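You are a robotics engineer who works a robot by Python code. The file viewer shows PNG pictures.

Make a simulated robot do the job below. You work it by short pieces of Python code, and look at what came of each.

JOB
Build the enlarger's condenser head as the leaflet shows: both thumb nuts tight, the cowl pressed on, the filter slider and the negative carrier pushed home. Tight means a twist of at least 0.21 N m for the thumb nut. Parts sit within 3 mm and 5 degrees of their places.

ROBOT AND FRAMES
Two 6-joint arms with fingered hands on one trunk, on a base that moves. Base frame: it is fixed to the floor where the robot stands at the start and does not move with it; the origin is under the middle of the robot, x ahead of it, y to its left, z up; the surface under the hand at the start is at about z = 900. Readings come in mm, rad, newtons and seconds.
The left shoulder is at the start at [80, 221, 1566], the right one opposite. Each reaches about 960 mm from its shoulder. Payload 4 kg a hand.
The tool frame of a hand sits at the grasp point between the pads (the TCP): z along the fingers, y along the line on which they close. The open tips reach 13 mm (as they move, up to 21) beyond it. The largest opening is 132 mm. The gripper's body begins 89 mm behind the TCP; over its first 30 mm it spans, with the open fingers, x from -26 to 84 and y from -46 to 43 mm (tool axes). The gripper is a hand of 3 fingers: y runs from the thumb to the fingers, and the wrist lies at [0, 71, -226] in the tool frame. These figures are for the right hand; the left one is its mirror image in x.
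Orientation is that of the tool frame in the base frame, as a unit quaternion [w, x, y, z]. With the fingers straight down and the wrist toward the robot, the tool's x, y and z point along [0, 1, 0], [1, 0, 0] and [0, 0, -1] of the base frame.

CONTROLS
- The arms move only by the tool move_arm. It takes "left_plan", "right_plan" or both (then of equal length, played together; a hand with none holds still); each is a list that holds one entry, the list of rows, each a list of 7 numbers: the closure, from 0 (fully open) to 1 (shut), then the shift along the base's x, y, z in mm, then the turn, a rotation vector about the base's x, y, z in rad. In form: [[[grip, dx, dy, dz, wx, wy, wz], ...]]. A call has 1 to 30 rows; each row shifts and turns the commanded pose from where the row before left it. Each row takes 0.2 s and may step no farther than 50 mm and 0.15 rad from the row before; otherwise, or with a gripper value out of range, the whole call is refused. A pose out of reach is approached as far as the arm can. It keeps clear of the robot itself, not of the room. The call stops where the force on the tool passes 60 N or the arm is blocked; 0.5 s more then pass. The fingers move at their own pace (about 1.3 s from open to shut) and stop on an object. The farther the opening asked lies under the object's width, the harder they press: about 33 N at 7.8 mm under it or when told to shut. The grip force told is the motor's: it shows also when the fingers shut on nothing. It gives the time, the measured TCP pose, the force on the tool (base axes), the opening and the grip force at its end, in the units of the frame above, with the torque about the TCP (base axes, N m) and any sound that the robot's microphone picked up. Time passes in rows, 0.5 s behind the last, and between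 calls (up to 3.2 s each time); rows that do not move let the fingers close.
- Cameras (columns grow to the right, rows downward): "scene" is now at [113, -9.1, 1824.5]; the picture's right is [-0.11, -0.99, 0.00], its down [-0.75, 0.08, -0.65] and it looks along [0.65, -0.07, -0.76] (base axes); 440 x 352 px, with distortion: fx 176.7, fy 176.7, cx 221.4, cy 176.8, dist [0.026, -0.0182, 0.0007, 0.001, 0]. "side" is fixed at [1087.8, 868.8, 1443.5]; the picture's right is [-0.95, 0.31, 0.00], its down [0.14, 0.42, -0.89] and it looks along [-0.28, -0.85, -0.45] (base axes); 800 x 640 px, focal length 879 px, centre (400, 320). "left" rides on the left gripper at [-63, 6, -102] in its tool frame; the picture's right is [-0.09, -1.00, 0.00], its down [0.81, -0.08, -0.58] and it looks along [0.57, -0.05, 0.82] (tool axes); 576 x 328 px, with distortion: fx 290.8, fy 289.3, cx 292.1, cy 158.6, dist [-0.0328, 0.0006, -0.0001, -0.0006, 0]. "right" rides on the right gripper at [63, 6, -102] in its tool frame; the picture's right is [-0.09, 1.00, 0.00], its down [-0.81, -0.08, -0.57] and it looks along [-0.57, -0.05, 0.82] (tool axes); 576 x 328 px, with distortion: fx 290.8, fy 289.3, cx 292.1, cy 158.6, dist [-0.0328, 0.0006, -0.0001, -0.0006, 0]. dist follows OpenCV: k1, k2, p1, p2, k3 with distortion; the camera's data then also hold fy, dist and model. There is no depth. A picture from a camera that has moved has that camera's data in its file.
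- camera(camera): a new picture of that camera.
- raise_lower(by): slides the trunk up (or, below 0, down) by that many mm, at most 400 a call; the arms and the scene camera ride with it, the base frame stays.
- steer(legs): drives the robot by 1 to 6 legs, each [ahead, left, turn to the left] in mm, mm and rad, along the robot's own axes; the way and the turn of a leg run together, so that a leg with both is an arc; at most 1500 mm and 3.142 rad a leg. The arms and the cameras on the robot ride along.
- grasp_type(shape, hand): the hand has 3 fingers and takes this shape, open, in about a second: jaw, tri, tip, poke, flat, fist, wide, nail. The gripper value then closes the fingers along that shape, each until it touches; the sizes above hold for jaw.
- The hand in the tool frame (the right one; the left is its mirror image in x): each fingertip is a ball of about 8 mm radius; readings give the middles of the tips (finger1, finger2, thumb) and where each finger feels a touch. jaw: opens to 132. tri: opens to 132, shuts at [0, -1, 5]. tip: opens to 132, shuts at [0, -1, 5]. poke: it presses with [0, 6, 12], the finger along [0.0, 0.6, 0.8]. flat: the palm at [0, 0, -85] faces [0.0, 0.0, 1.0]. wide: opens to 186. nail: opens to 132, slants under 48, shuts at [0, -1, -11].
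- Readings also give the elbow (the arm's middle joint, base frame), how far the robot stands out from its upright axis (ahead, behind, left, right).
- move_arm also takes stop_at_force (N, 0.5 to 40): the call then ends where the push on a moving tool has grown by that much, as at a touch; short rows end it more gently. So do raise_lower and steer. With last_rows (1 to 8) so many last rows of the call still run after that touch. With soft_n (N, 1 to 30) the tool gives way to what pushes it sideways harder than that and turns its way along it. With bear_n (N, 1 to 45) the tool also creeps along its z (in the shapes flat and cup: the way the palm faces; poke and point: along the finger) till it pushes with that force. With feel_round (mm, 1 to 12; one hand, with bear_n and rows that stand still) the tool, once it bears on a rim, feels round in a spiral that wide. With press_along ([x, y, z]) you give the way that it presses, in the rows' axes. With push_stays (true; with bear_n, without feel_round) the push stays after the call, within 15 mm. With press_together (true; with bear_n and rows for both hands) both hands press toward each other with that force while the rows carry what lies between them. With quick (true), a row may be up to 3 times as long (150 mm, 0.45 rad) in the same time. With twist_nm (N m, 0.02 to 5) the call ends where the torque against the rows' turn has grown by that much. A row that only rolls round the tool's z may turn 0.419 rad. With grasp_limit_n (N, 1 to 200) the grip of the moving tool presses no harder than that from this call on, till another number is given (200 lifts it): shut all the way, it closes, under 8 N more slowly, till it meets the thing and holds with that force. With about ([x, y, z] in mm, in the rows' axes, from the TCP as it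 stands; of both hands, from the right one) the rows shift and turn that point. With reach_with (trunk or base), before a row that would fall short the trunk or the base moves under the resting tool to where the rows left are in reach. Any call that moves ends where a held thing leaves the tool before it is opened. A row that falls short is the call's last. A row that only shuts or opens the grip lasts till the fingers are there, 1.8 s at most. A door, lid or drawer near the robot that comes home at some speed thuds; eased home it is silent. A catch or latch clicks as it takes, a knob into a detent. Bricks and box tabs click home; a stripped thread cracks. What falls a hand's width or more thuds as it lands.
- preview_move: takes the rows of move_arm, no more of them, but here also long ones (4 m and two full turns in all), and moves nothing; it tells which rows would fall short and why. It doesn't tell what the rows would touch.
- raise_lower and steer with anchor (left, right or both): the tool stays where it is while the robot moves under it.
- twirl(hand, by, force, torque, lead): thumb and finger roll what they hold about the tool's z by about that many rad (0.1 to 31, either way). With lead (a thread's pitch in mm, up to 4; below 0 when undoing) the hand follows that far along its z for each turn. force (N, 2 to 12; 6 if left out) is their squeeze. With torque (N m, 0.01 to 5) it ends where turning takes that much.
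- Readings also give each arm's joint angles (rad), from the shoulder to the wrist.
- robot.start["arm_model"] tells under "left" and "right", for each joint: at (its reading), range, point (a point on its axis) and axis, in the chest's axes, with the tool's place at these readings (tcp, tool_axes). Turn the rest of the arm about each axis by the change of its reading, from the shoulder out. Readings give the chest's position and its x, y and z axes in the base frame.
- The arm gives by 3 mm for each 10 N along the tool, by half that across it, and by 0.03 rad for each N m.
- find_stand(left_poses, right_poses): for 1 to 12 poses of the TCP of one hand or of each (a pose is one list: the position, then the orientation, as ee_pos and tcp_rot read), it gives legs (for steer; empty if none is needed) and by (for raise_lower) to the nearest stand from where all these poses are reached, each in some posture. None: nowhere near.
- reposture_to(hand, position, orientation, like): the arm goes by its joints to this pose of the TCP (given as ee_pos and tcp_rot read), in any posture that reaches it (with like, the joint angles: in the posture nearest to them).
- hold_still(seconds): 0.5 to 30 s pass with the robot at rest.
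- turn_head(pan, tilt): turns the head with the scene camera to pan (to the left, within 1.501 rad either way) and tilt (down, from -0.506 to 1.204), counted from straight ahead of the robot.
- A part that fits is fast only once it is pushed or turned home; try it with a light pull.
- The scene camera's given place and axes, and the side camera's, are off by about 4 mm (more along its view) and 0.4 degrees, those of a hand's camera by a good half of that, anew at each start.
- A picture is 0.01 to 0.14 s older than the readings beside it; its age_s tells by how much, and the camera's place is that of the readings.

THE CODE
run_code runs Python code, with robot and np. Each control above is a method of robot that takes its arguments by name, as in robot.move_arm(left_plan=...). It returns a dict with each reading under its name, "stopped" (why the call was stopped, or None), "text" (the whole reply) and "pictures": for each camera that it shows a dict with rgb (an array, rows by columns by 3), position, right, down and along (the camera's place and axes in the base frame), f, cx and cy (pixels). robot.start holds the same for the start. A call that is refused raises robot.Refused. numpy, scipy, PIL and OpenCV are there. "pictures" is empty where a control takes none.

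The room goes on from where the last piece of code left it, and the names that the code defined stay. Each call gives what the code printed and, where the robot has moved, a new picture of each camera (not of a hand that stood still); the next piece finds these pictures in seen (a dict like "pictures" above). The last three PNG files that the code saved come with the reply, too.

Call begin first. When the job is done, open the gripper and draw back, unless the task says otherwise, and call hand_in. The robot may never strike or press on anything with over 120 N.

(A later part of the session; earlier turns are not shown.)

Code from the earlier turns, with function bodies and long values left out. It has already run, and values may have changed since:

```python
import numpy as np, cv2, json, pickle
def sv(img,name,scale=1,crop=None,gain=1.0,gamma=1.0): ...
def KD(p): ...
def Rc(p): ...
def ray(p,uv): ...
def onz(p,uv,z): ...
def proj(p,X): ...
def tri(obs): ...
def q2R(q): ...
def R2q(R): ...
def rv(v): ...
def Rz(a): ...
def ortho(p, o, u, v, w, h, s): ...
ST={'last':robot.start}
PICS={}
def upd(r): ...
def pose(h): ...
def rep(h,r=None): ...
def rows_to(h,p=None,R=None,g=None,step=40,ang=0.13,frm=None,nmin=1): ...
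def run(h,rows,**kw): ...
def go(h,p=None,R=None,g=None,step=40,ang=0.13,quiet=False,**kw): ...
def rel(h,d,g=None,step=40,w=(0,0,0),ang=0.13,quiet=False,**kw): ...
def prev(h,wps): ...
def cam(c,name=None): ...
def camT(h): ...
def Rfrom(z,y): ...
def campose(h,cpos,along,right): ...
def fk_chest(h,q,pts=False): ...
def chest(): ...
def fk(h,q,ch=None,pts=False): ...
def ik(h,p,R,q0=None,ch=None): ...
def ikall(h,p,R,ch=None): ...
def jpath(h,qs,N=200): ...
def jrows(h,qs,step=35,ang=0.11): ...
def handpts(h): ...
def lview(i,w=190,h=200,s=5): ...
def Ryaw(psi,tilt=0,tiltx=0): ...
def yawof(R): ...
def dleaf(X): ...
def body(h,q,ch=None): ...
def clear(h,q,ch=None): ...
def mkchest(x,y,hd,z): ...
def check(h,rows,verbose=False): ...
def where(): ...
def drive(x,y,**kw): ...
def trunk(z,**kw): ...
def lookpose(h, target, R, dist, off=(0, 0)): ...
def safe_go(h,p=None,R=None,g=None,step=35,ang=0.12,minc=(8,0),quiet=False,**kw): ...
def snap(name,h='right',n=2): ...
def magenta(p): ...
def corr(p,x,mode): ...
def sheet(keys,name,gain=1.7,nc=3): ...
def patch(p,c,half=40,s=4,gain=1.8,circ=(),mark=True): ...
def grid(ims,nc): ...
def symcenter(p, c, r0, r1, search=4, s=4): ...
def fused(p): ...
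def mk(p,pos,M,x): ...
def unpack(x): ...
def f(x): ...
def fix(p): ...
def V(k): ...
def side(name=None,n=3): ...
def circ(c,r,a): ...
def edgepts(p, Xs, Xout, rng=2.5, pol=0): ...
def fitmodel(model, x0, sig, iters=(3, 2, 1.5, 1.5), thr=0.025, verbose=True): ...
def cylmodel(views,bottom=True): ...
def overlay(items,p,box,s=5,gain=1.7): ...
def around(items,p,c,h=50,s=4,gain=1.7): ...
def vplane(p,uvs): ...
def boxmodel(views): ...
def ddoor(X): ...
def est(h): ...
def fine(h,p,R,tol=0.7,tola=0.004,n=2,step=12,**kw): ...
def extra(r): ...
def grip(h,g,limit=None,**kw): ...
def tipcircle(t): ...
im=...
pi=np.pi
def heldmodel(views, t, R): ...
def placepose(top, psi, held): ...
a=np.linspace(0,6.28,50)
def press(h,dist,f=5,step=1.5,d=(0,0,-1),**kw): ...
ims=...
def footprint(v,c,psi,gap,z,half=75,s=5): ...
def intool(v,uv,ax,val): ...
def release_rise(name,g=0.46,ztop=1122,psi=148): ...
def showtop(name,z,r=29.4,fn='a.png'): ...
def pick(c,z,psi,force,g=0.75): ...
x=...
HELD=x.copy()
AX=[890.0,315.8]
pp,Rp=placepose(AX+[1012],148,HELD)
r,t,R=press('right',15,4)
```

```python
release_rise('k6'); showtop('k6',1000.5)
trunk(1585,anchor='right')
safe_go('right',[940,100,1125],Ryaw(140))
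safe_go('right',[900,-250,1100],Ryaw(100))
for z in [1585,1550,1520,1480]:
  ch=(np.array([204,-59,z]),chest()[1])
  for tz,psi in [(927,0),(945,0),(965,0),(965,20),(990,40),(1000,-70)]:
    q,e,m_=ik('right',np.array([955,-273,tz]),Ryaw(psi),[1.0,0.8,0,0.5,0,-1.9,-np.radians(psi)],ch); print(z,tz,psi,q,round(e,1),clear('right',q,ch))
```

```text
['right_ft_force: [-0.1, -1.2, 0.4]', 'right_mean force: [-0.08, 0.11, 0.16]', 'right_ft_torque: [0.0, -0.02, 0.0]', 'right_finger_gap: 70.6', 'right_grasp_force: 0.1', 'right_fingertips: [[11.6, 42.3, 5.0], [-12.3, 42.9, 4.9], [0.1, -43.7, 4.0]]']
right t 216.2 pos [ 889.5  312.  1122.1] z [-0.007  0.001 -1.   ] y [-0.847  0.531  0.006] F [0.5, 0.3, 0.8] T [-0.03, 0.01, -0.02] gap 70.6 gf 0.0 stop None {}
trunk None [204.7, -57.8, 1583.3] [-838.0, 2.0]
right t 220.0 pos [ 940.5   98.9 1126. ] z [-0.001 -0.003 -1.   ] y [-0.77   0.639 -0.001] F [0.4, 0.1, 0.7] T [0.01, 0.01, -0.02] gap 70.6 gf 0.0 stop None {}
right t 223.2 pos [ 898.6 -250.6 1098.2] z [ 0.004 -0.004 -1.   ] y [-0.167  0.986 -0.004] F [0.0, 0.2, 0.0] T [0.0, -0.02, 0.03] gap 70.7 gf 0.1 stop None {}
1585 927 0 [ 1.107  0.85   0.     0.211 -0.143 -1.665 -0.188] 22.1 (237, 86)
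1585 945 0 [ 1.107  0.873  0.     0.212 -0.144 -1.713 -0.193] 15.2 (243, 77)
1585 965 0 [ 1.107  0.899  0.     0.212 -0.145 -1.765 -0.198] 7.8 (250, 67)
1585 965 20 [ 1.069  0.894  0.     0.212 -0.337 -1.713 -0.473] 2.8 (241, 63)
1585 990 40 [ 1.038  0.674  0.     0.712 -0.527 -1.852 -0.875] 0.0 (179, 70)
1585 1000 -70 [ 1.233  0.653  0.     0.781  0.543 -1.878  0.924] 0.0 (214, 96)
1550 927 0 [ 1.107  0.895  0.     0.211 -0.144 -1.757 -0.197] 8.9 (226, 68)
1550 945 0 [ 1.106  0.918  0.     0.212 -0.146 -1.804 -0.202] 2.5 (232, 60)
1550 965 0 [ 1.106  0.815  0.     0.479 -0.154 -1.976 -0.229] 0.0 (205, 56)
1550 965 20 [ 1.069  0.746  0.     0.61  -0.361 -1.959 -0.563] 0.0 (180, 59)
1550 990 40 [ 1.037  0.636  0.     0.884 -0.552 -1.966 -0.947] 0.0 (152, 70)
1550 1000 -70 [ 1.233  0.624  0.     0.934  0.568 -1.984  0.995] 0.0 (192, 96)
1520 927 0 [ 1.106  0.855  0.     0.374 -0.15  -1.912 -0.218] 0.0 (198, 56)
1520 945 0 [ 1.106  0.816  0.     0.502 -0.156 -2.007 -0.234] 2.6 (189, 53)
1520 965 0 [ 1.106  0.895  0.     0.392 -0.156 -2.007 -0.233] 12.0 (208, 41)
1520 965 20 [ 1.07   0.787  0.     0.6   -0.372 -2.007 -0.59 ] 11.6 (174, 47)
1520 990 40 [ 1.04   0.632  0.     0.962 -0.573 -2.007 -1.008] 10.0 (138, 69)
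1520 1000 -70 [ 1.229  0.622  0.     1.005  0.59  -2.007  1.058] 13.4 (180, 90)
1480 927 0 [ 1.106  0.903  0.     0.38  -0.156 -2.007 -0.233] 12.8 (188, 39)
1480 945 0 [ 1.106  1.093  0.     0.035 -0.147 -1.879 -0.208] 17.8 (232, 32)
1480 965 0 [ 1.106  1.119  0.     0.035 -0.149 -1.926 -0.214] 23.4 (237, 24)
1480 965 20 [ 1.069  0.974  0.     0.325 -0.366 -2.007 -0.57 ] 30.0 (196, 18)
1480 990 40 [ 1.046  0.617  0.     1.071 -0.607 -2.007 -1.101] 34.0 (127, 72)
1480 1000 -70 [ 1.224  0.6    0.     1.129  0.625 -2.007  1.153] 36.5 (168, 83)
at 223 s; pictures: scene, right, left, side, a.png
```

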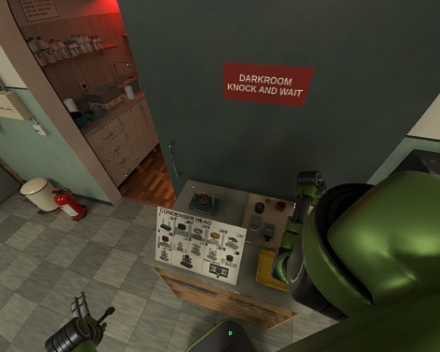

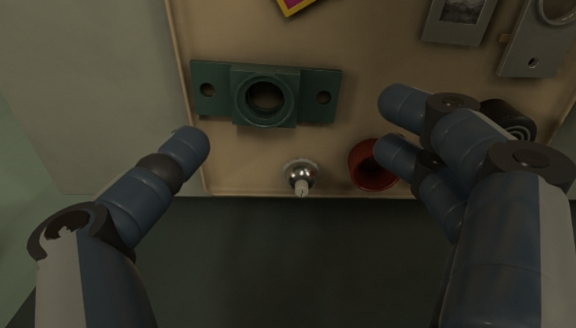

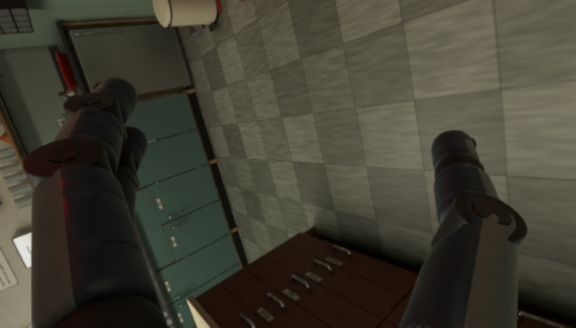

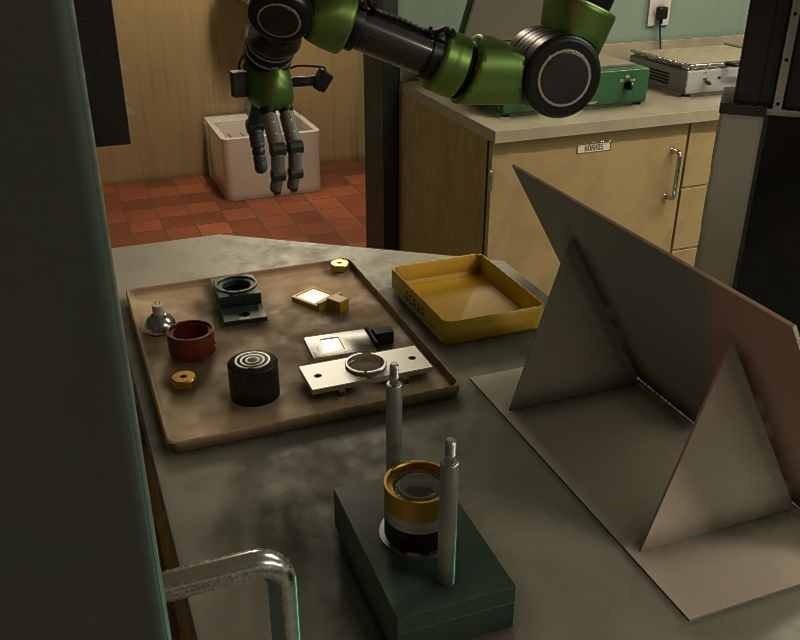

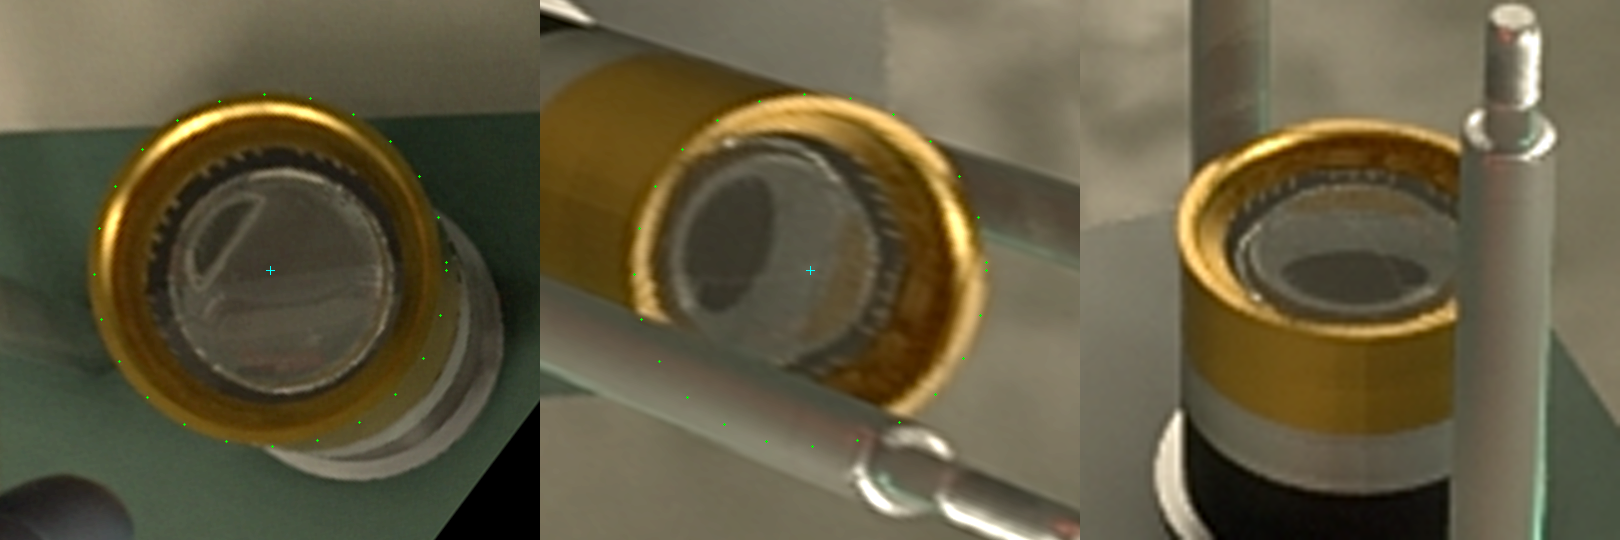

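```python
def jcheck(h,qs,N=10,show=True):
    out=[]
    for q in jpath(h,qs,N):
        p,R,J=fk(h,q,pts=True); H=handpts(h)@R.T+p
        out.append((round(H[:,2].min()),round(ddoor(H).min()),round(dleaf(H).min()))+clear(h,q))
        if show: print(p,out[-1])
    return np.min(out,0)
def jgo(h,qs):
    rows=jrows(h,qs); t=robot.preview_move(**{h+'_plan':[rows[:30]]})['text']
    if 'every row' not in t: print(t); return None
    r=run(h,rows); rep(h); return r
Rv=Ryaw(-85,-15); pv=np.array([995,-273,1000.])
qv,e,m_=ik('right',pv,Rv,[1.2,0.5,0,1,0.5,-1.6,1.2]); print(qv,e,m_)
qm=(np.array(ST['last']['right_joint angles'])+qv)/2; qm[1]=0.45; qm[3]=1.35; qm[5]=-1.95
print(jcheck('right',[qm,qv],7))
```

```text
[ 1.188  0.962  0.     0.211  0.545 -1.589  1.161] 25.088776111218536 0.17605952643948347
[ 895.893 -252.595 1099.557] (1086, 209, 255, 137, 194)
[ 921.611 -235.751 1089.674] (1065, 179, 267, 140, 182)
[ 945.973 -224.537 1084.186] (1049, 138, 260, 143, 170)
[ 967.753 -219.414 1081.234] (1036, 102, 263, 147, 158)
[ 985.692 -220.015 1079.152] (1028, 75, 270, 149, 147)
[ 998.637 -225.261 1076.723] (1022, 58, 275, 152, 137)
[1005.677 -233.578 1073.358] (1019, 51, 287, 157, 128)
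[1005.677 -233.578 1073.358] (1019, 51, 287, 157, 128)
[1028.742 -248.025 1054.734] (1002, 30, 325, 168, 102)
[1040.448 -261.859 1037.262] (988, 16, 365, 185, 82)
[1040.465 -272.939 1021.991] (980, 20, 382, 206, 67)
[1029.33  -278.987 1010.595] (978, 42, 378, 231, 50)
[1008.666 -278.006 1005.203] (982, 40, 374, 258, 45)
[ 981.24  -268.748 1008.023] (990, 46, 371, 286, 50)
[978  16 255 137  45]
at 223 s; pictures: none, as the robot has not moved
```

```python
q0=np.array(ST['last']['right_joint angles'])
qa,e,m_=ik('right',np.array([860,-273,1080.]),Ryaw(-90),[1.2,0.3,0,1.5,0.5,-1.7,1.8]); print(qa,e,m_)
qm=(q0+qa)/2; qm[1]=0.25; qm[3]=1.6; qm[5]=-1.95
print(jcheck('right',[qm,qa],5))
for z in [1585,1540]:
  ch=(np.array([204,-59,z]),chest()[1])
  for pv,Rv in [([985,-273,1010.],Ryaw(-88,-15)),([975,-273,1030.],Ryaw(-88,-20)),([980,-273,990.],Ryaw(-88,-10))]:
    q,e,m_=ik('right',np.array(pv),Rv,qa,ch); print(z,pv,q,round(e,1),round(m_,2),clear('right',q,ch))
```

```text
[ 1.316  0.255  0.     1.626  0.721 -2.007  1.451] 18.04073156977417 8.881784197001252e-16
[ 895.893 -252.595 1099.557] (1086, 209, 255, 137, 194)
[ 921.067 -231.13  1084.236] (1052, 168, 253, 144, 195)
[ 941.644 -225.067 1077.685] (1028, 126, 243, 151, 197)
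[ 951.884 -232.988 1071.978] (1013, 107, 242, 158, 200)
[ 947.554 -248.529 1062.329] (1003, 116, 250, 164, 204)
[ 947.554 -248.529 1062.329] (1003, 116, 250, 164, 204)
[ 943.805 -268.479 1065.581] (1008, 118, 281, 172, 198)
[ 925.952 -281.416 1065.308] (1018, 147, 296, 177, 184)
[ 897.974 -282.129 1065.51 ] (1034, 176, 282, 183, 182)
[ 864.842 -269.529 1072.045] (1057, 188, 272, 188, 191)
[1003  107  242  137  182]
1585 [985, -273, 1010.0] [ 1.201  0.967  0.     0.211  0.564 -1.605  1.206] 16.4 0.18 (290, 53)
1585 [975, -273, 1030.0] [ 1.197  0.991  0.     0.212  0.546 -1.686  1.274] 16.7 0.18 (296, 53)
1585 [980, -273, 990.0] [ 1.214  0.934  0.     0.212  0.585 -1.55   1.134] 8.7 0.18 (283, 60)
1540 [985, -273, 1010.0] [ 1.202  1.025  0.     0.211  0.57  -1.701  1.255] 3.1 0.18 (274, 42)
1540 [975, -273, 1030.0] [ 1.197  1.048  0.     0.211  0.555 -1.779  1.322] 4.0 0.18 (279, 36)
1540 [980, -273, 990.0] [ 1.215  0.843  0.     0.522  0.598 -1.763  1.268] 0.0 0.24 (231, 52)
at 223 s; pictures: none, as the robot has not moved
```

```python
qa,e,m_=ik('right',np.array([900,-290,1020.]),Ryaw(-92),[1.2,0.3,0,1.5,0.5,-1.7,1.8]); print(qa,e,m_)
qm=(q0+qa)/2; qm[1]=0.25; qm[3]=1.6; qm[5]=-1.95
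w=jcheck('right',[qm,qa],5); print(w)
if e<1 and w[0]>985 and w[1]>60:
    r=jgo('right',[qm,qa])
    if r and not r['stopped']:
        safe_go('right',[960,-273,1020],Ryaw(-92))
        trunk(1545)
        safe_go('right',[1002,-273,980],Ryaw(-92)); upd(robot.hold_still(seconds=0.5))
        snap('g0',n=4); sv(PICS['g0']['rgb'],'a.png',3,(100,0,480,200),gain=2.5)
```

```text
[ 1.323  0.392  0.     1.272  0.673 -1.897  1.317] 1.6151535600812982e-10 0.10999814870904778
[ 895.893 -252.595 1099.557] (1086, 209, 255, 137, 194)
[ 919.301 -232.539 1084.093] (1052, 171, 254, 145, 195)
[ 938.686 -226.788 1076.979] (1029, 130, 244, 151, 197)
[ 948.806 -234.262 1071.077] (1013, 110, 244, 158, 200)
[ 945.651 -249.465 1061.875] (1003, 117, 249, 165, 205)
[ 945.651 -249.465 1061.875] (1003, 117, 249, 165, 205)
[ 952.582 -272.79  1050.402] (994, 108, 288, 172, 192)
[ 944.61  -290.862 1036.371] (990, 125, 322, 177, 167)
[ 925.144 -297.464 1024.083] (994, 146, 316, 184, 153)
[ 900. -290. 1020.] (1007, 150, 318, 194, 152)
[990 108 244 137 152]
right t 230.4 pos [ 902.  -286.3 1018. ] z [-0.002  0.002 -1.   ] y [-0.032 -0.999 -0.002] F [0.2, 0.0, 0.9] T [-0.01, -0.02, -0.01] gap 70.7 gf 0.0 stop None {'right_touch': [[10.3, 28.7, 4.7], [-9.8, 27.9, 5.0], [0.5, -26.2, 3.3]]}
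right t 231.4 pos [ 961.5 -274.1 1020.6] z [ 0.004 -0.004 -1.   ] y [-0.032 -0.999  0.004] F [-0.3, 0.4, -0.2] T [0.05, 0.0, -0.04] gap 70.7 gf 0.1 stop None {}
trunk None [205.0, -59.3, 1547.0] [-799.0, 41.0]
right t 233.6 pos [1002.  -273.3  979.1] z [ 0.     0.004 -1.   ] y [-0.042 -0.999 -0.004] F [-0.3, -0.6, 0.3] T [0.01, -0.03, 0.04] gap 70.7 gf 0.1 stop None {}
at 234 s; pictures: scene, right, left, side, a.png
```

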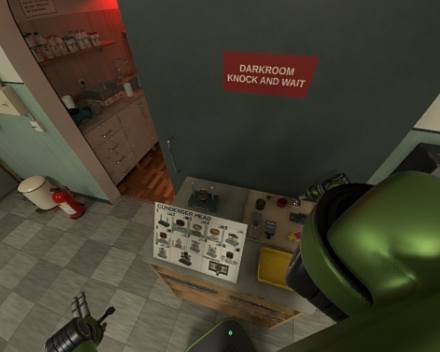

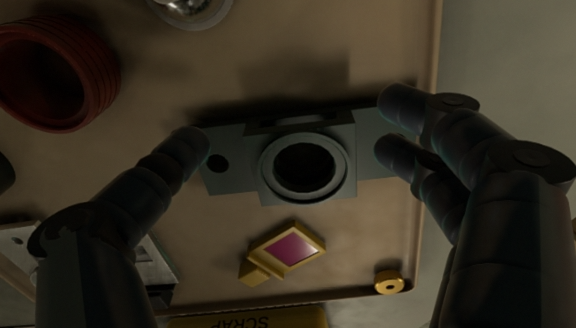

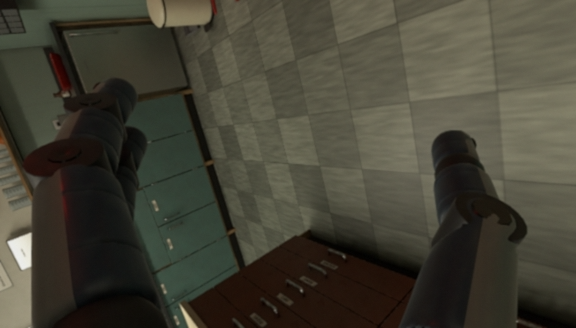

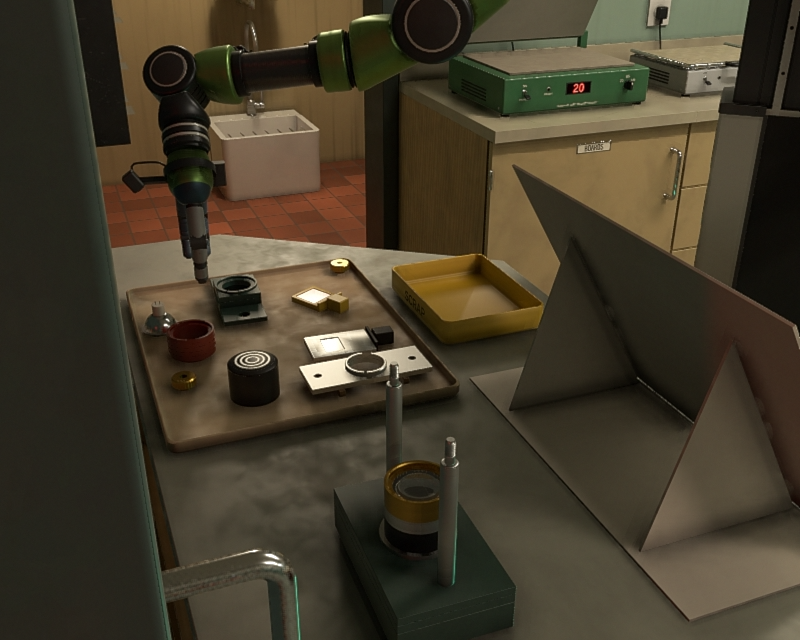

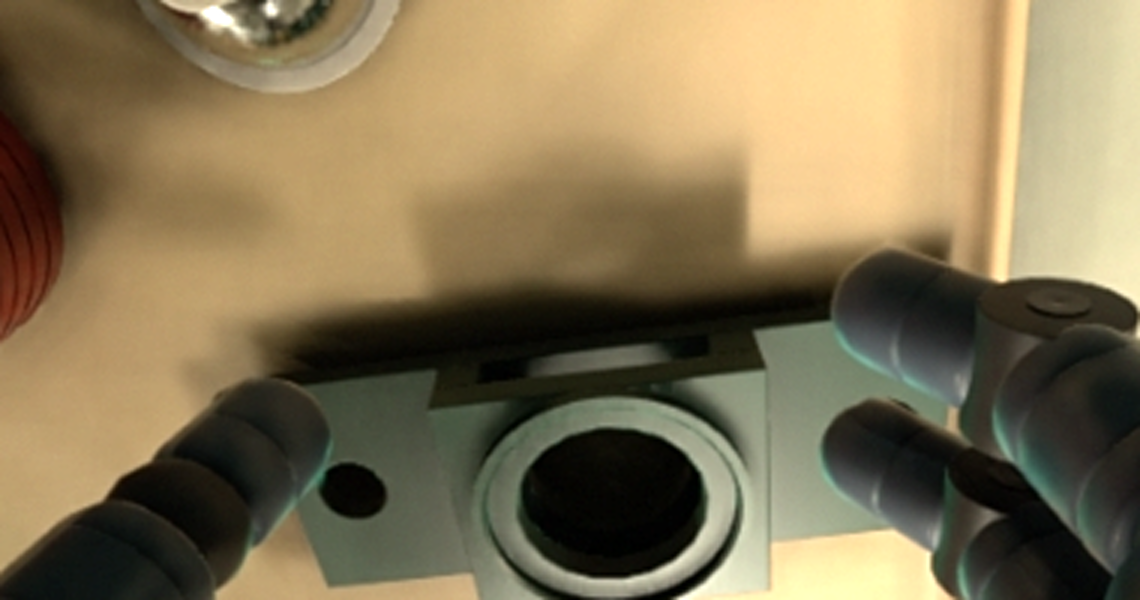

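```python
def rectmodel(views,sides=((0,1),(0,-1),(1,1),(1,-1)),tt=None):
    def model(x):
        cx,cy,zt,a,hx,hy=x; out=[]; R=Rz(a); c=np.array([cx,cy,zt])
        for v in views:
            p=V(v)
            for ax,sg in sides:
                for t in (tt if (tt is not None and ax==0) else [np.linspace(-.85,.85,12)]):
                    nrm=np.zeros(3); nrm[ax]=sg
                    L=np.c_[sg*hx+0*t,hy*t,0*t] if ax==0 else np.c_[hx*t,sg*hy+0*t,0*t]
                    A=L@R.T+c
                    if (p['position']-A.mean(0))@(R@nrm)<0: out.append((p,A,A+R@nrm,0))
        return out
    return model
vs=['d0','d1','d3','c2','c3','c4','g0','side0']
md=rectmodel(vs,tt=[np.linspace(-.95,-.55,6),np.linspace(.55,.95,6)]); W=fitmodel(md,[954.9,-272.9,917,0.004,29,76],np.array([2,2,2,.05,3,3])); print(np.degrees(W[3]))
md2=rectmodel(vs); Bk=fitmodel(md2,[954.9,-272.9,932,0.004,29,33],np.array([2,2,3,.05,3,3]))
ims=[around([A for p,A,B,_ in md(W)+md2(Bk) if p is V(v)],V(v),[955,-273,920],h,s,2) for v,h,s in [('d0',125,3),('g0',125,3),('c3',125,3),('side0',47,8)]]
sv(grid([i[:750,:750] for i in ims],2),'a.png')
im=ortho(V('g0'),[W[0]+W[4],W[1]+45,940],[0,-1,0],[0,0,-1],90,36,12); sv(im,'b.png',gain=4,gamma=0.8)
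```

```text
Traceback (most recent call last):
  File "code51", line 16, in <module>
    md=rectmodel(vs,tt=[np.linspace(-.95,-.55,6),np.linspace(.55,.95,6)]); W=fitmodel(md,[954.9,-272.9,917,0.004,29,76],np.array([2,2,2,.05,3,3])); print(np.degrees(W[3]))
                                                                             ~~~~~~~~^^^^^^^^^^^^^^^^^^^^^^^^^^^^^^^^^^^^^^^^^^^^^^^^^^^^^^^^^^^^^
  File "code25", line 33, in fitmodel
    s=least_squares(f,x,loss='cauchy'); x=s.x
  File "code25", line 32, in f
    def f(x): return np.r_[np.concatenate([((proj(p,A)-e[0])*e[1]).sum(1)*(e[2]>thr) for (p,A,B,pol),e in zip(model(x),E)])/0.5,(x-x0)/sig]
                                             ~~~~~~~~~^~~~~
ValueError: operands could not be broadcast together with shapes (6,2) (12,2)
at 234 s; pictures: none, as the robot has not moved
```

```python
def rectmodel(views,x0,sides=((0,1),(0,-1),(1,1),(1,-1)),tt=None):
    def seg(x,ax,sg,t):
        cx,cy,zt,a,hx,hy=x; R=Rz(a); nrm=np.zeros(3); nrm[ax]=sg
        L=np.c_[sg*hx+0*t,hy*t,0*t] if ax==0 else np.c_[hx*t,sg*hy+0*t,0*t]
        return L@R.T+np.array([cx,cy,zt]),R@nrm
    E=[]
    for v in views:
        for ax,sg in sides:
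            for t in (tt if (tt is not None and ax==0) else [np.linspace(-.85,.85,12)]):
                A,nr=seg(x0,ax,sg,t)
                if (V(v)['position']-A.mean(0))@nr<0: E.append((V(v),ax,sg,t))
    def model(x):
        out=[]
        for p,ax,sg,t in E:
            A,nr=seg(x,ax,sg,t); out.append((p,A,A+nr,0))
        return out
    return model
x0=[954.9,-272.9,917,0.004,29,76]
md=rectmodel(vs,x0,tt=[np.linspace(-.95,-.55,6),np.linspace(.55,.95,6)]); W=fitmodel(md,x0,np.array([2,2,2,.05,3,3])); print(np.degrees(W[3]))
x0=[954.9,-272.9,932,0.004,29,33]
md2=rectmodel(vs,x0); Bk=fitmodel(md2,x0,np.array([2,2,3,.05,3,3]))
ims=[around([A for p,A,B,_ in md(W)+md2(Bk) if p is V(v)],V(v),[955,-273,920],h,s,2) for v,h,s in [('d0',125,3),('g0',125,3),('c3',125,3),('side0',47,8)]]
sv(grid([i[:750,:750] for i in ims],2),'a.png')
im=ortho(V('g0'),[W[0]+W[4],W[1]+45,940],[0,-1,0],[0,0,-1],90,36,12); sv(im,'b.png',gain=4,gamma=0.8)
```

```text
[ 955.253 -272.905  916.834    0.003   28.803   75.205] n 238 of 276 med 0.29
0.1962513623133163
[ 955.435 -272.864  933.582    0.005   28.849   33.202] n 191 of 228 med 0.305
at 234 s; pictures: a.png, b.png
```

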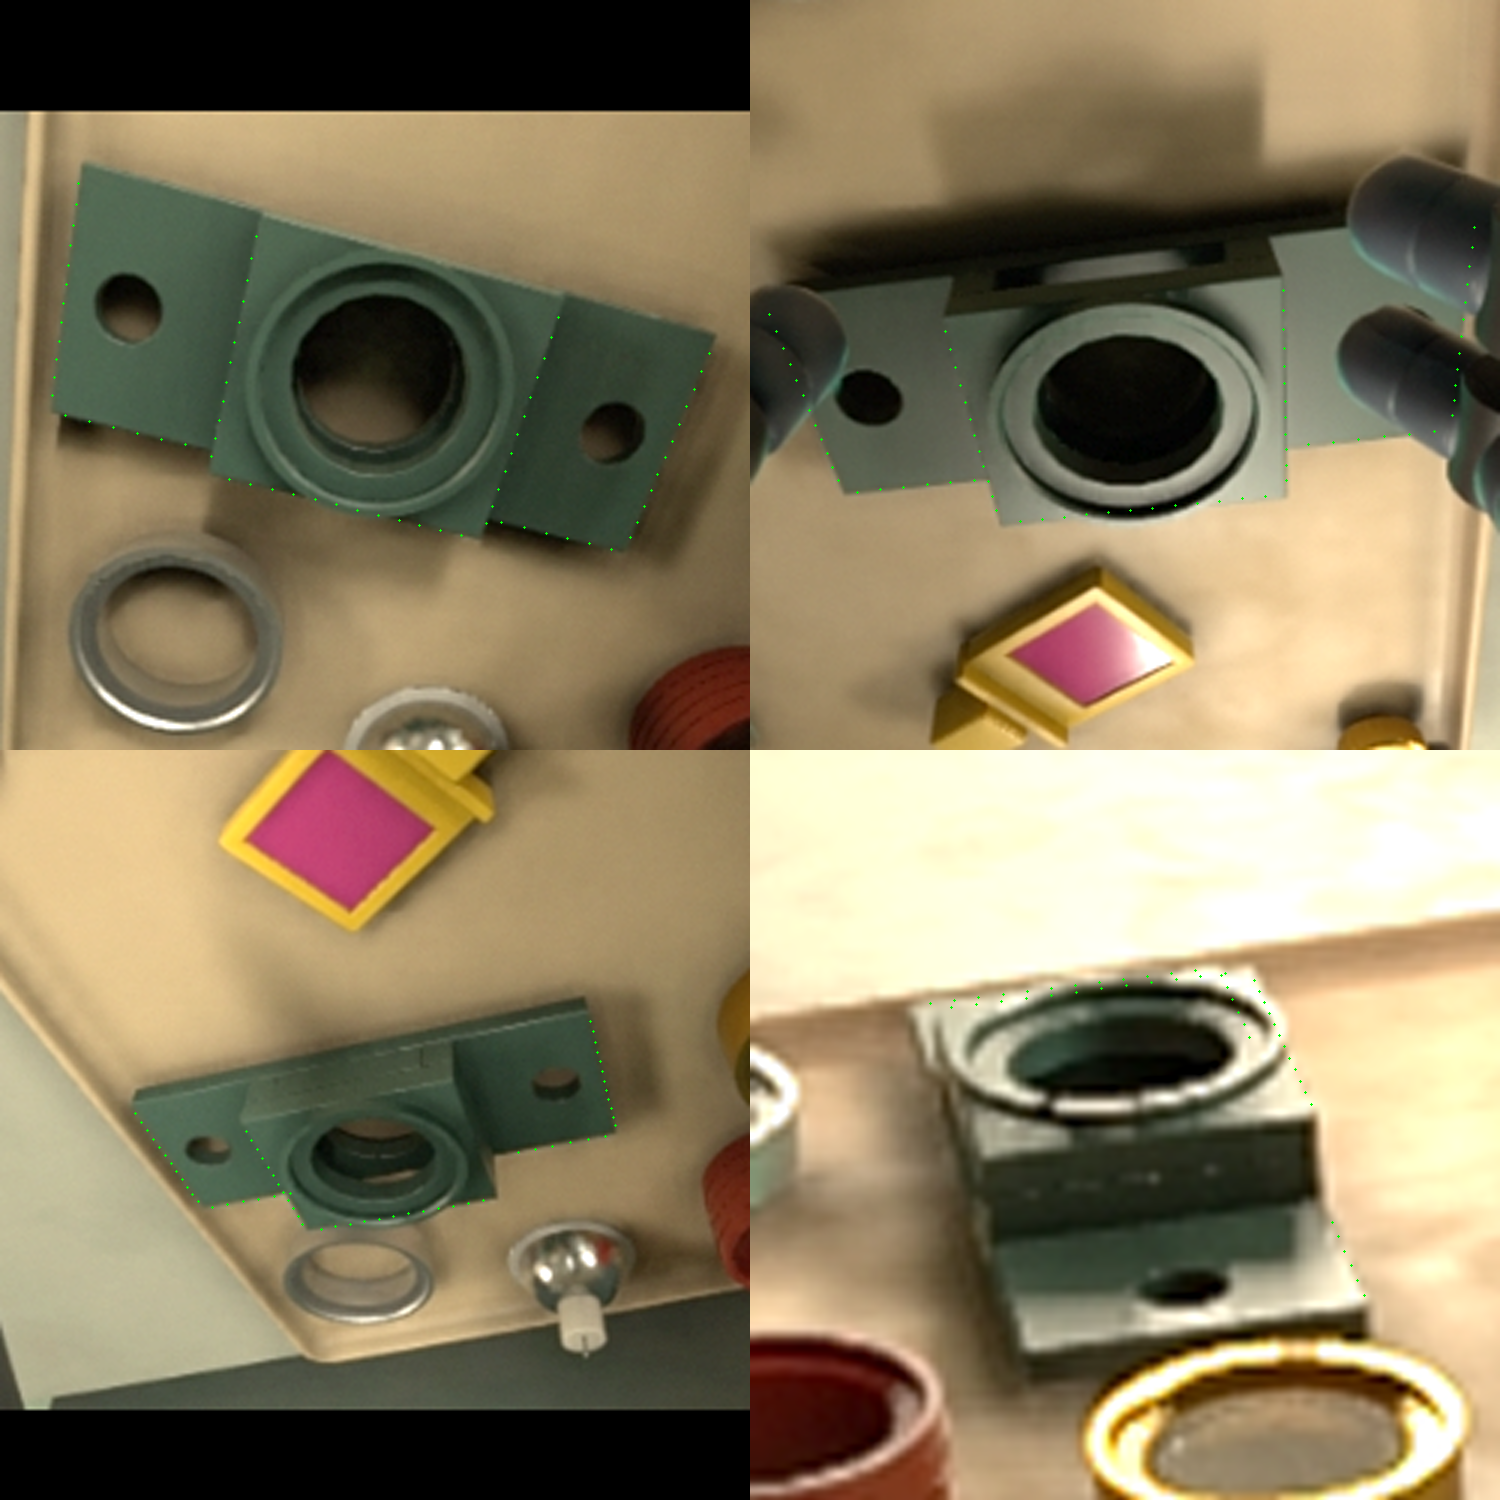

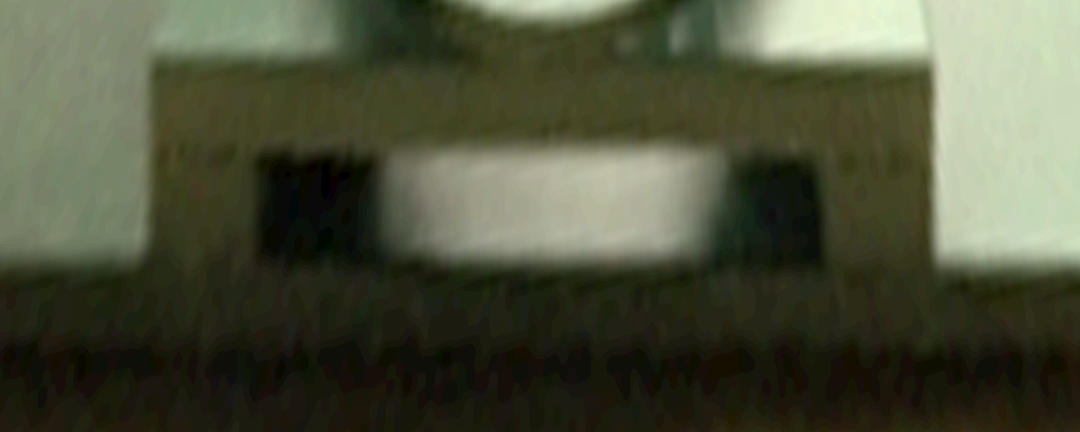

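```python
safe_go('right',[955.3,-272.9,965],Ryaw(-92),g=0.42)
trunk(1572)
z=ST['last']['chest position'][2]-589; print(z)
R=Ryaw(0.2)
rows=rows_to('right',[955.3,-272.9,z],R); print(check('right',rows)); tx=robot.preview_move(right_plan=[rows])['text']; print(tx)
if 'every row' in tx:
    run('right',rows); fine('right',[955.3,-272.9,z],R); print(ST['last']['right_joint angles'])
    snap('g1',n=3); sv(footprint('g1',(955.3,-272.9),0.2,76,933.6),'a.png')
```

```text
right t 235.2 pos [ 955.2 -272.1  965.2] z [ 0.002  0.006 -1.   ] y [-0.034 -0.999 -0.006] F [-1.0, 0.4, 0.2] T [0.0, -0.01, -0.03] gap 75.9 gf 0.1 stop None {}
trunk None [203.7, -61.3, 1570.2] [-825.0, 15.0]
981.2
([197, 56, np.float64(0.03), 0], array([ 1.102,  0.833,  0.   ,  0.433, -0.152, -1.948, -0.223]))
every row is in reach
right fingertips at the last pose, as now bent (base frame): [[1001.0, -261.0, 977.0], [1001.0, -285.0, 977.0], [908.0, -273.0, 978.0]]
fine [ 954.912 -272.614  981.434] err [-0.388  0.286  0.234] ang mrad [ 2.444 -4.615 -0.448] F [0.0, 0.1, 0.0]
[1.108, 0.796, 0.0, 0.503, -0.154, -1.974, -0.236]
at 241 s; pictures: scene, right, left, side, a.png
```

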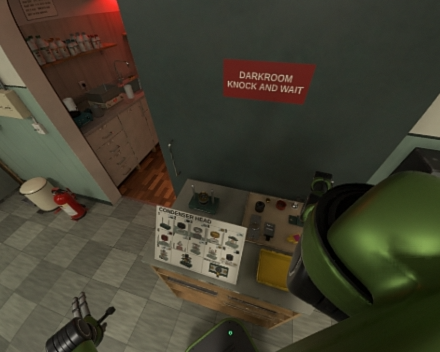

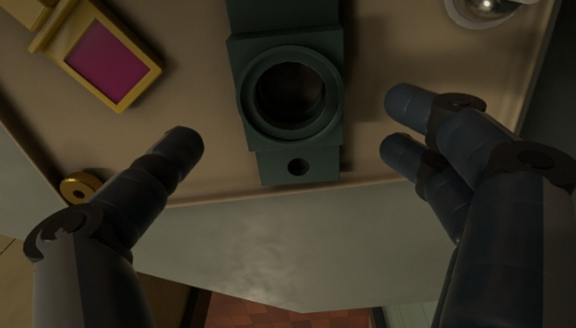

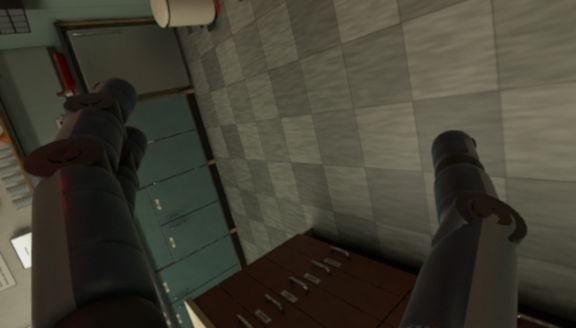

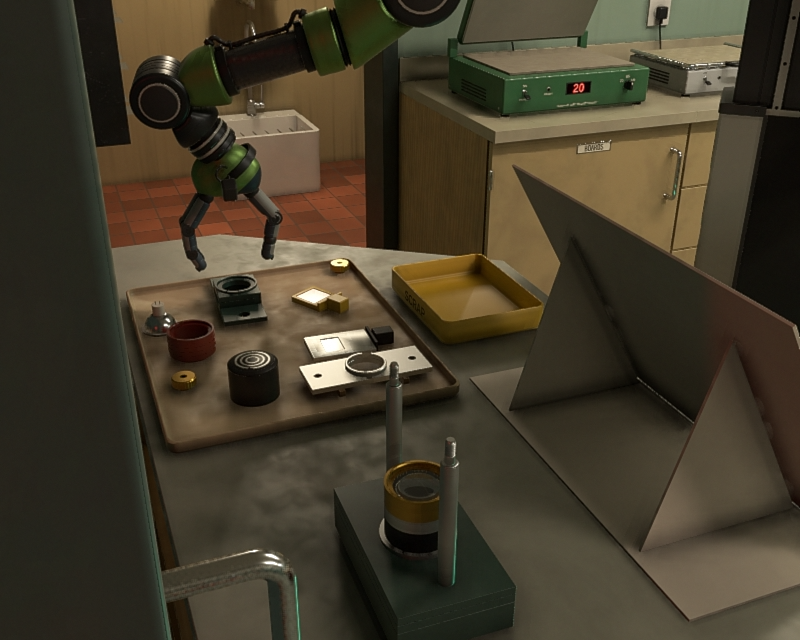

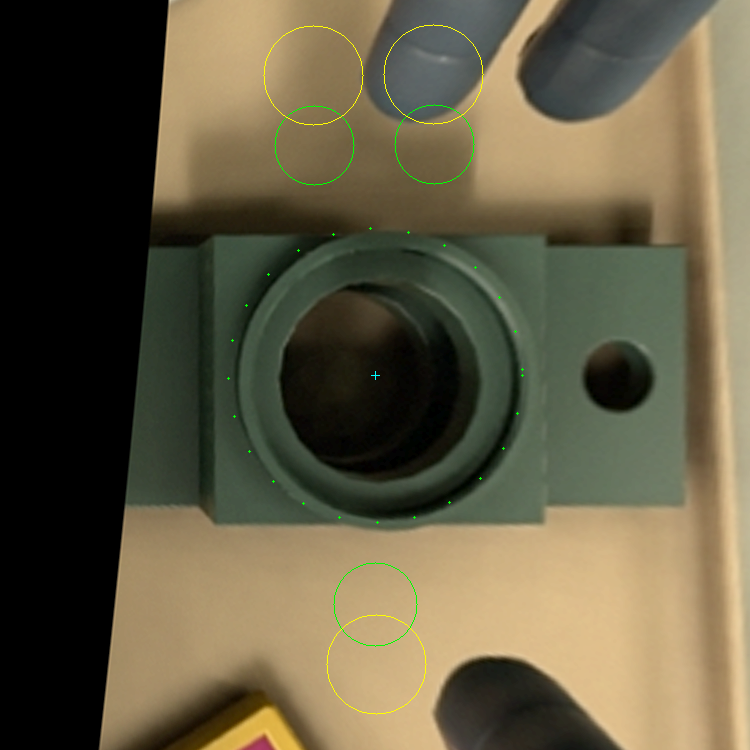

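```python
zc=ST['last']['chest position'][2]
trunk(zc-42,stop_at_force=5)
r=fine('right',[954.9,-273.3,933.8],Ryaw(0.2),step=2.5,stop_at_force=4); print(ST['last']['right_joint angles'],extra(ST['last']))
r=grip('right',0.78,22)
snap('g2',n=2)
zc=ST['last']['chest position'][2]
trunk(zc+55,stop_at_force=10); r=upd(robot.hold_still(seconds=0.5)); print(extra(r)); rep('right')
snap('g3',n=3); side('sg3')
sv(np.hstack([PICS['g2']['rgb'],PICS['g3']['rgb']]),'a.png',1.5,gain=2)
sv(around([],V('sg3'),est('right')[0],70,6),'b.png')
```

```text
trunk None [205.9, -60.1, 1531.6] [-783.0, 57.0]
fine [ 954.55  -272.902  934.375] err [-0.35   0.398  0.575] ang mrad [ 2.737 -1.319 -1.187] F [0.4, 0.2, 0.0]
[1.11, 0.82, 0.0, 0.443, -0.154, -1.943, -0.232] ['right_ft_force: [0.4, 0.2, 0.0]', 'right_ft_torque: [0.01, -0.02, -0.02]', 'right_finger_gap: 76.0', 'right_grasp_force: 0.1', 'right_fingertips: [[11.8, 46.2, 4.4], [-11.7, 46.3, 5.4], [-0.2, -46.4, 4.2]]']
['right_ft_force: [-0.5, 0.1, -0.4]', 'right_mean force: [-0.15, -0.06, -0.01]', 'right_ft_torque: [0.0, 0.02, 0.0]', 'right_finger_gap: 52.4', 'right_grasp_force: 21.8', 'right_fingertips: [[11.5, 34.9, 5.5], [-11.7, 35.0, 4.3], [0.0, -34.6, 4.0]]', 'right_touch: [[12.4, 29.4, 5.2], [-12.2, 28.7, 5.0], [0.0, -28.7, 3.5]]']
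trunk None [205.1, -60.5, 1585.4] [-838.0, 2.0]
['right_ft_force: [0.5, -0.6, -1.8]', 'right_mean force: [-0.1, 0.11, -1.96]', 'right_ft_torque: [0.01, 0.01, 0.01]', 'right_finger_gap: 52.4', 'right_grasp_force: 22.3', 'right_fingertips: [[11.5, 34.9, 5.5], [-11.7, 35.0, 4.3], [0.0, -34.6, 4.0]]', 'right_touch: [[12.5, 29.1, 5.2], [-11.0, 29.4, 5.6], [0.2, -29.1, 4.5]]']
right t 252.4 pos [ 953.9 -273.4  989.4] z [ 0.003  0.003 -1.   ] y [1.    0.003 0.003] F [0.5, -0.6, -1.8] T [0.01, 0.01, 0.01] gap 52.4 gf 22.3 stop None {'right_touch': [[12.5, 29.1, 5.2], [-11.0, 29.4, 5.6], [0.2, -29.1, 4.5]]}
at 252 s; pictures: scene, right, left, side, a.png, b.png
```

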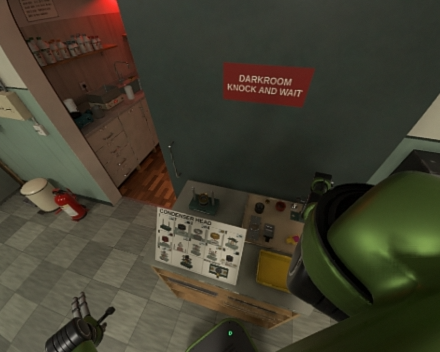

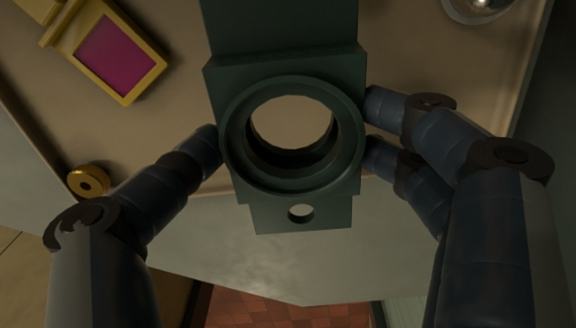

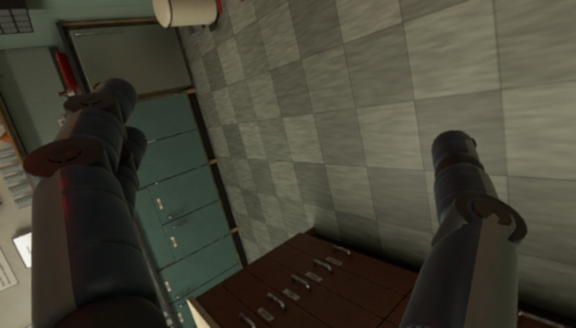

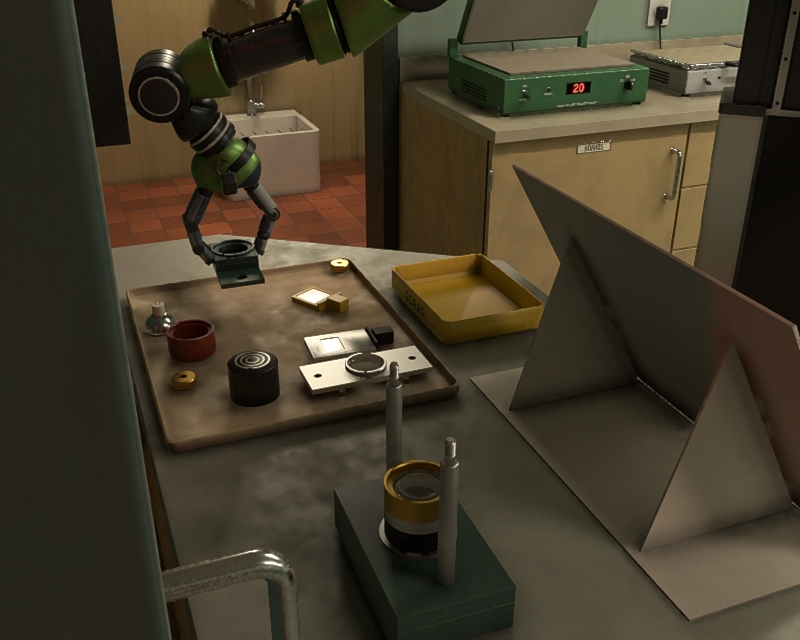

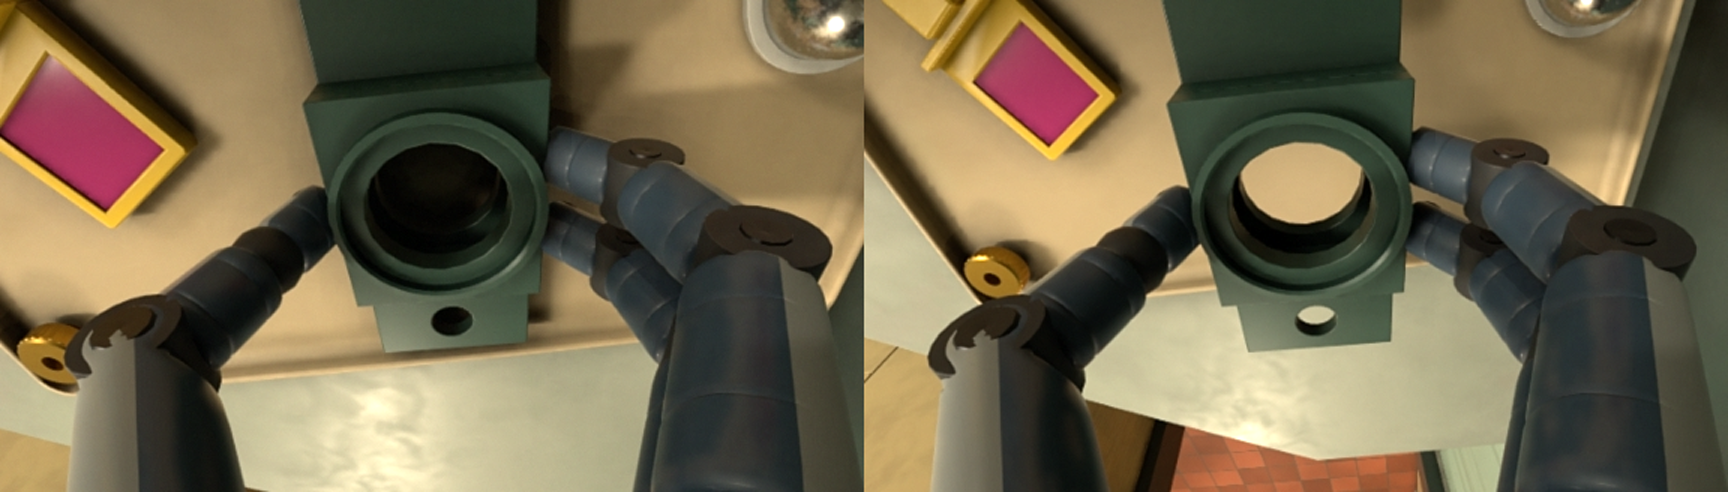

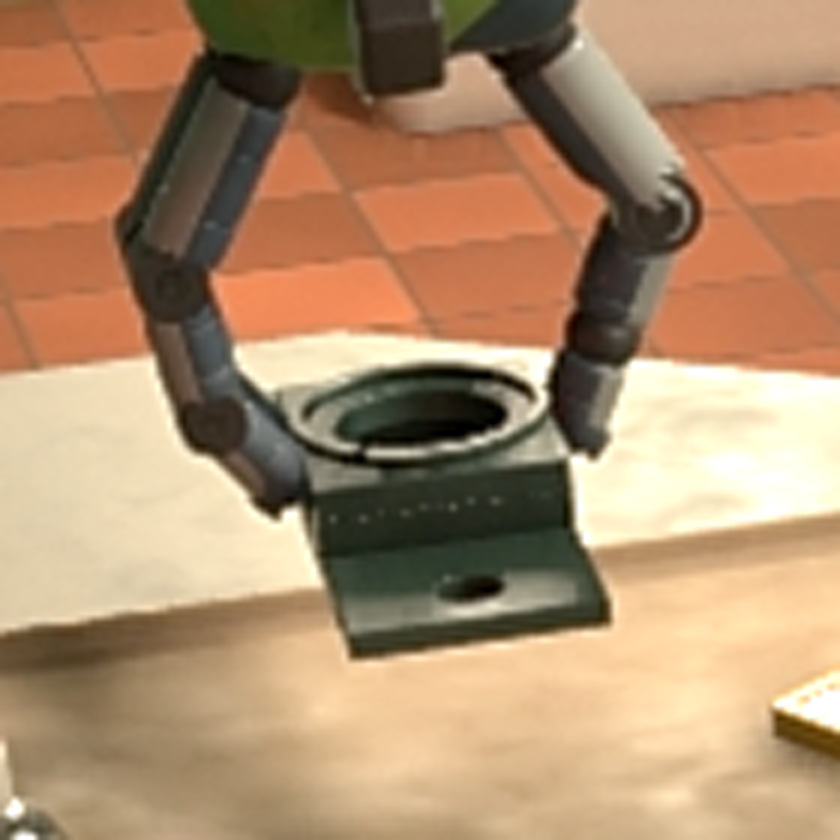

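```python
ok=safe_go('right',[945,-265,1000],Ryaw(55),ang=0.08)
ok=ok and safe_go('right',[930,-180,1090],Ryaw(110),ang=0.08,step=20)
ok=ok and safe_go('right',[930,80,1130],Ryaw(155),ang=0.08,step=25)
ok=ok and safe_go('right',[890,315.3,1130],Ryaw(182.15),ang=0.08,step=25)
fine('right',[890,315.3,1125],Ryaw(182.15)); print(extra(ST['last']))
snap('g4',n=3); side('sg4')
```

```text
right t 255.4 pos [ 946.9 -266.2  999.8] z [-0.003 -0.001 -1.   ] y [ 0.571  0.821 -0.003] F [0.8, 0.0, -1.2] T [0.0, 0.02, 0.02] gap 52.4 gf 21.7 stop None {'right_touch': [[11.9, 28.8, 4.2], [-11.8, 29.0, 4.5], [0.1, -28.7, 3.7]]}
right t 258.4 pos [ 929.5 -180.3 1091.2] z [ 0.001  0.004 -1.   ] y [-0.335  0.942  0.004] F [0.0, 0.0, -0.7] T [0.01, 0.01, -0.02] gap 52.5 gf 22.1 stop None {'right_touch': [[11.7, 28.3, 5.3], [-11.7, 29.2, 5.0], [0.4, -28.7, 3.7]]}
right t 261.2 pos [ 929.1   81.6 1128. ] z [-0.002  0.003 -1.   ] y [-0.907  0.421  0.003] F [1.0, -0.6, -2.0] T [0.02, 0.01, 0.03] gap 52.5 gf 22.3 stop None {'right_touch': [[12.4, 29.1, 5.8], [-10.7, 28.7, 5.2], [-0.5, -28.7, 4.4]]}
right t 264.5 pos [ 890.5  314.7 1128.8] z [-0.001 -0.001 -1.   ] y [-0.999 -0.034  0.001] F [-0.1, -0.4, -2.2] T [0.0, 0.0, -0.02] gap 52.7 gf 22.3 stop None {'right_touch': [[11.7, 29.2, 5.0], [-11.8, 28.6, 5.0], [0.6, -29.1, 3.6]]}
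fine [ 891.13   315.094 1126.28 ] err [ 1.13  -0.206  1.28 ] ang mrad [ 7.69  -4.326 -0.98 ] F [0.4, 0.0, -1.8]
['right_ft_force: [0.4, 0.0, -1.8]', 'right_ft_torque: [0.01, 0.02, 0.01]', 'right_finger_gap: 52.7', 'right_grasp_force: 22.4', 'right_fingertips: [[12.3, 34.5, 4.9], [-12.2, 33.9, 4.6], [0.0, -34.6, 4.0]]', 'right_touch: [[12.8, 28.1, 5.5], [-11.9, 29.8, 5.2], [0.8, -29.2, 4.0]]']
at 266 s; pictures: scene, right, side
```

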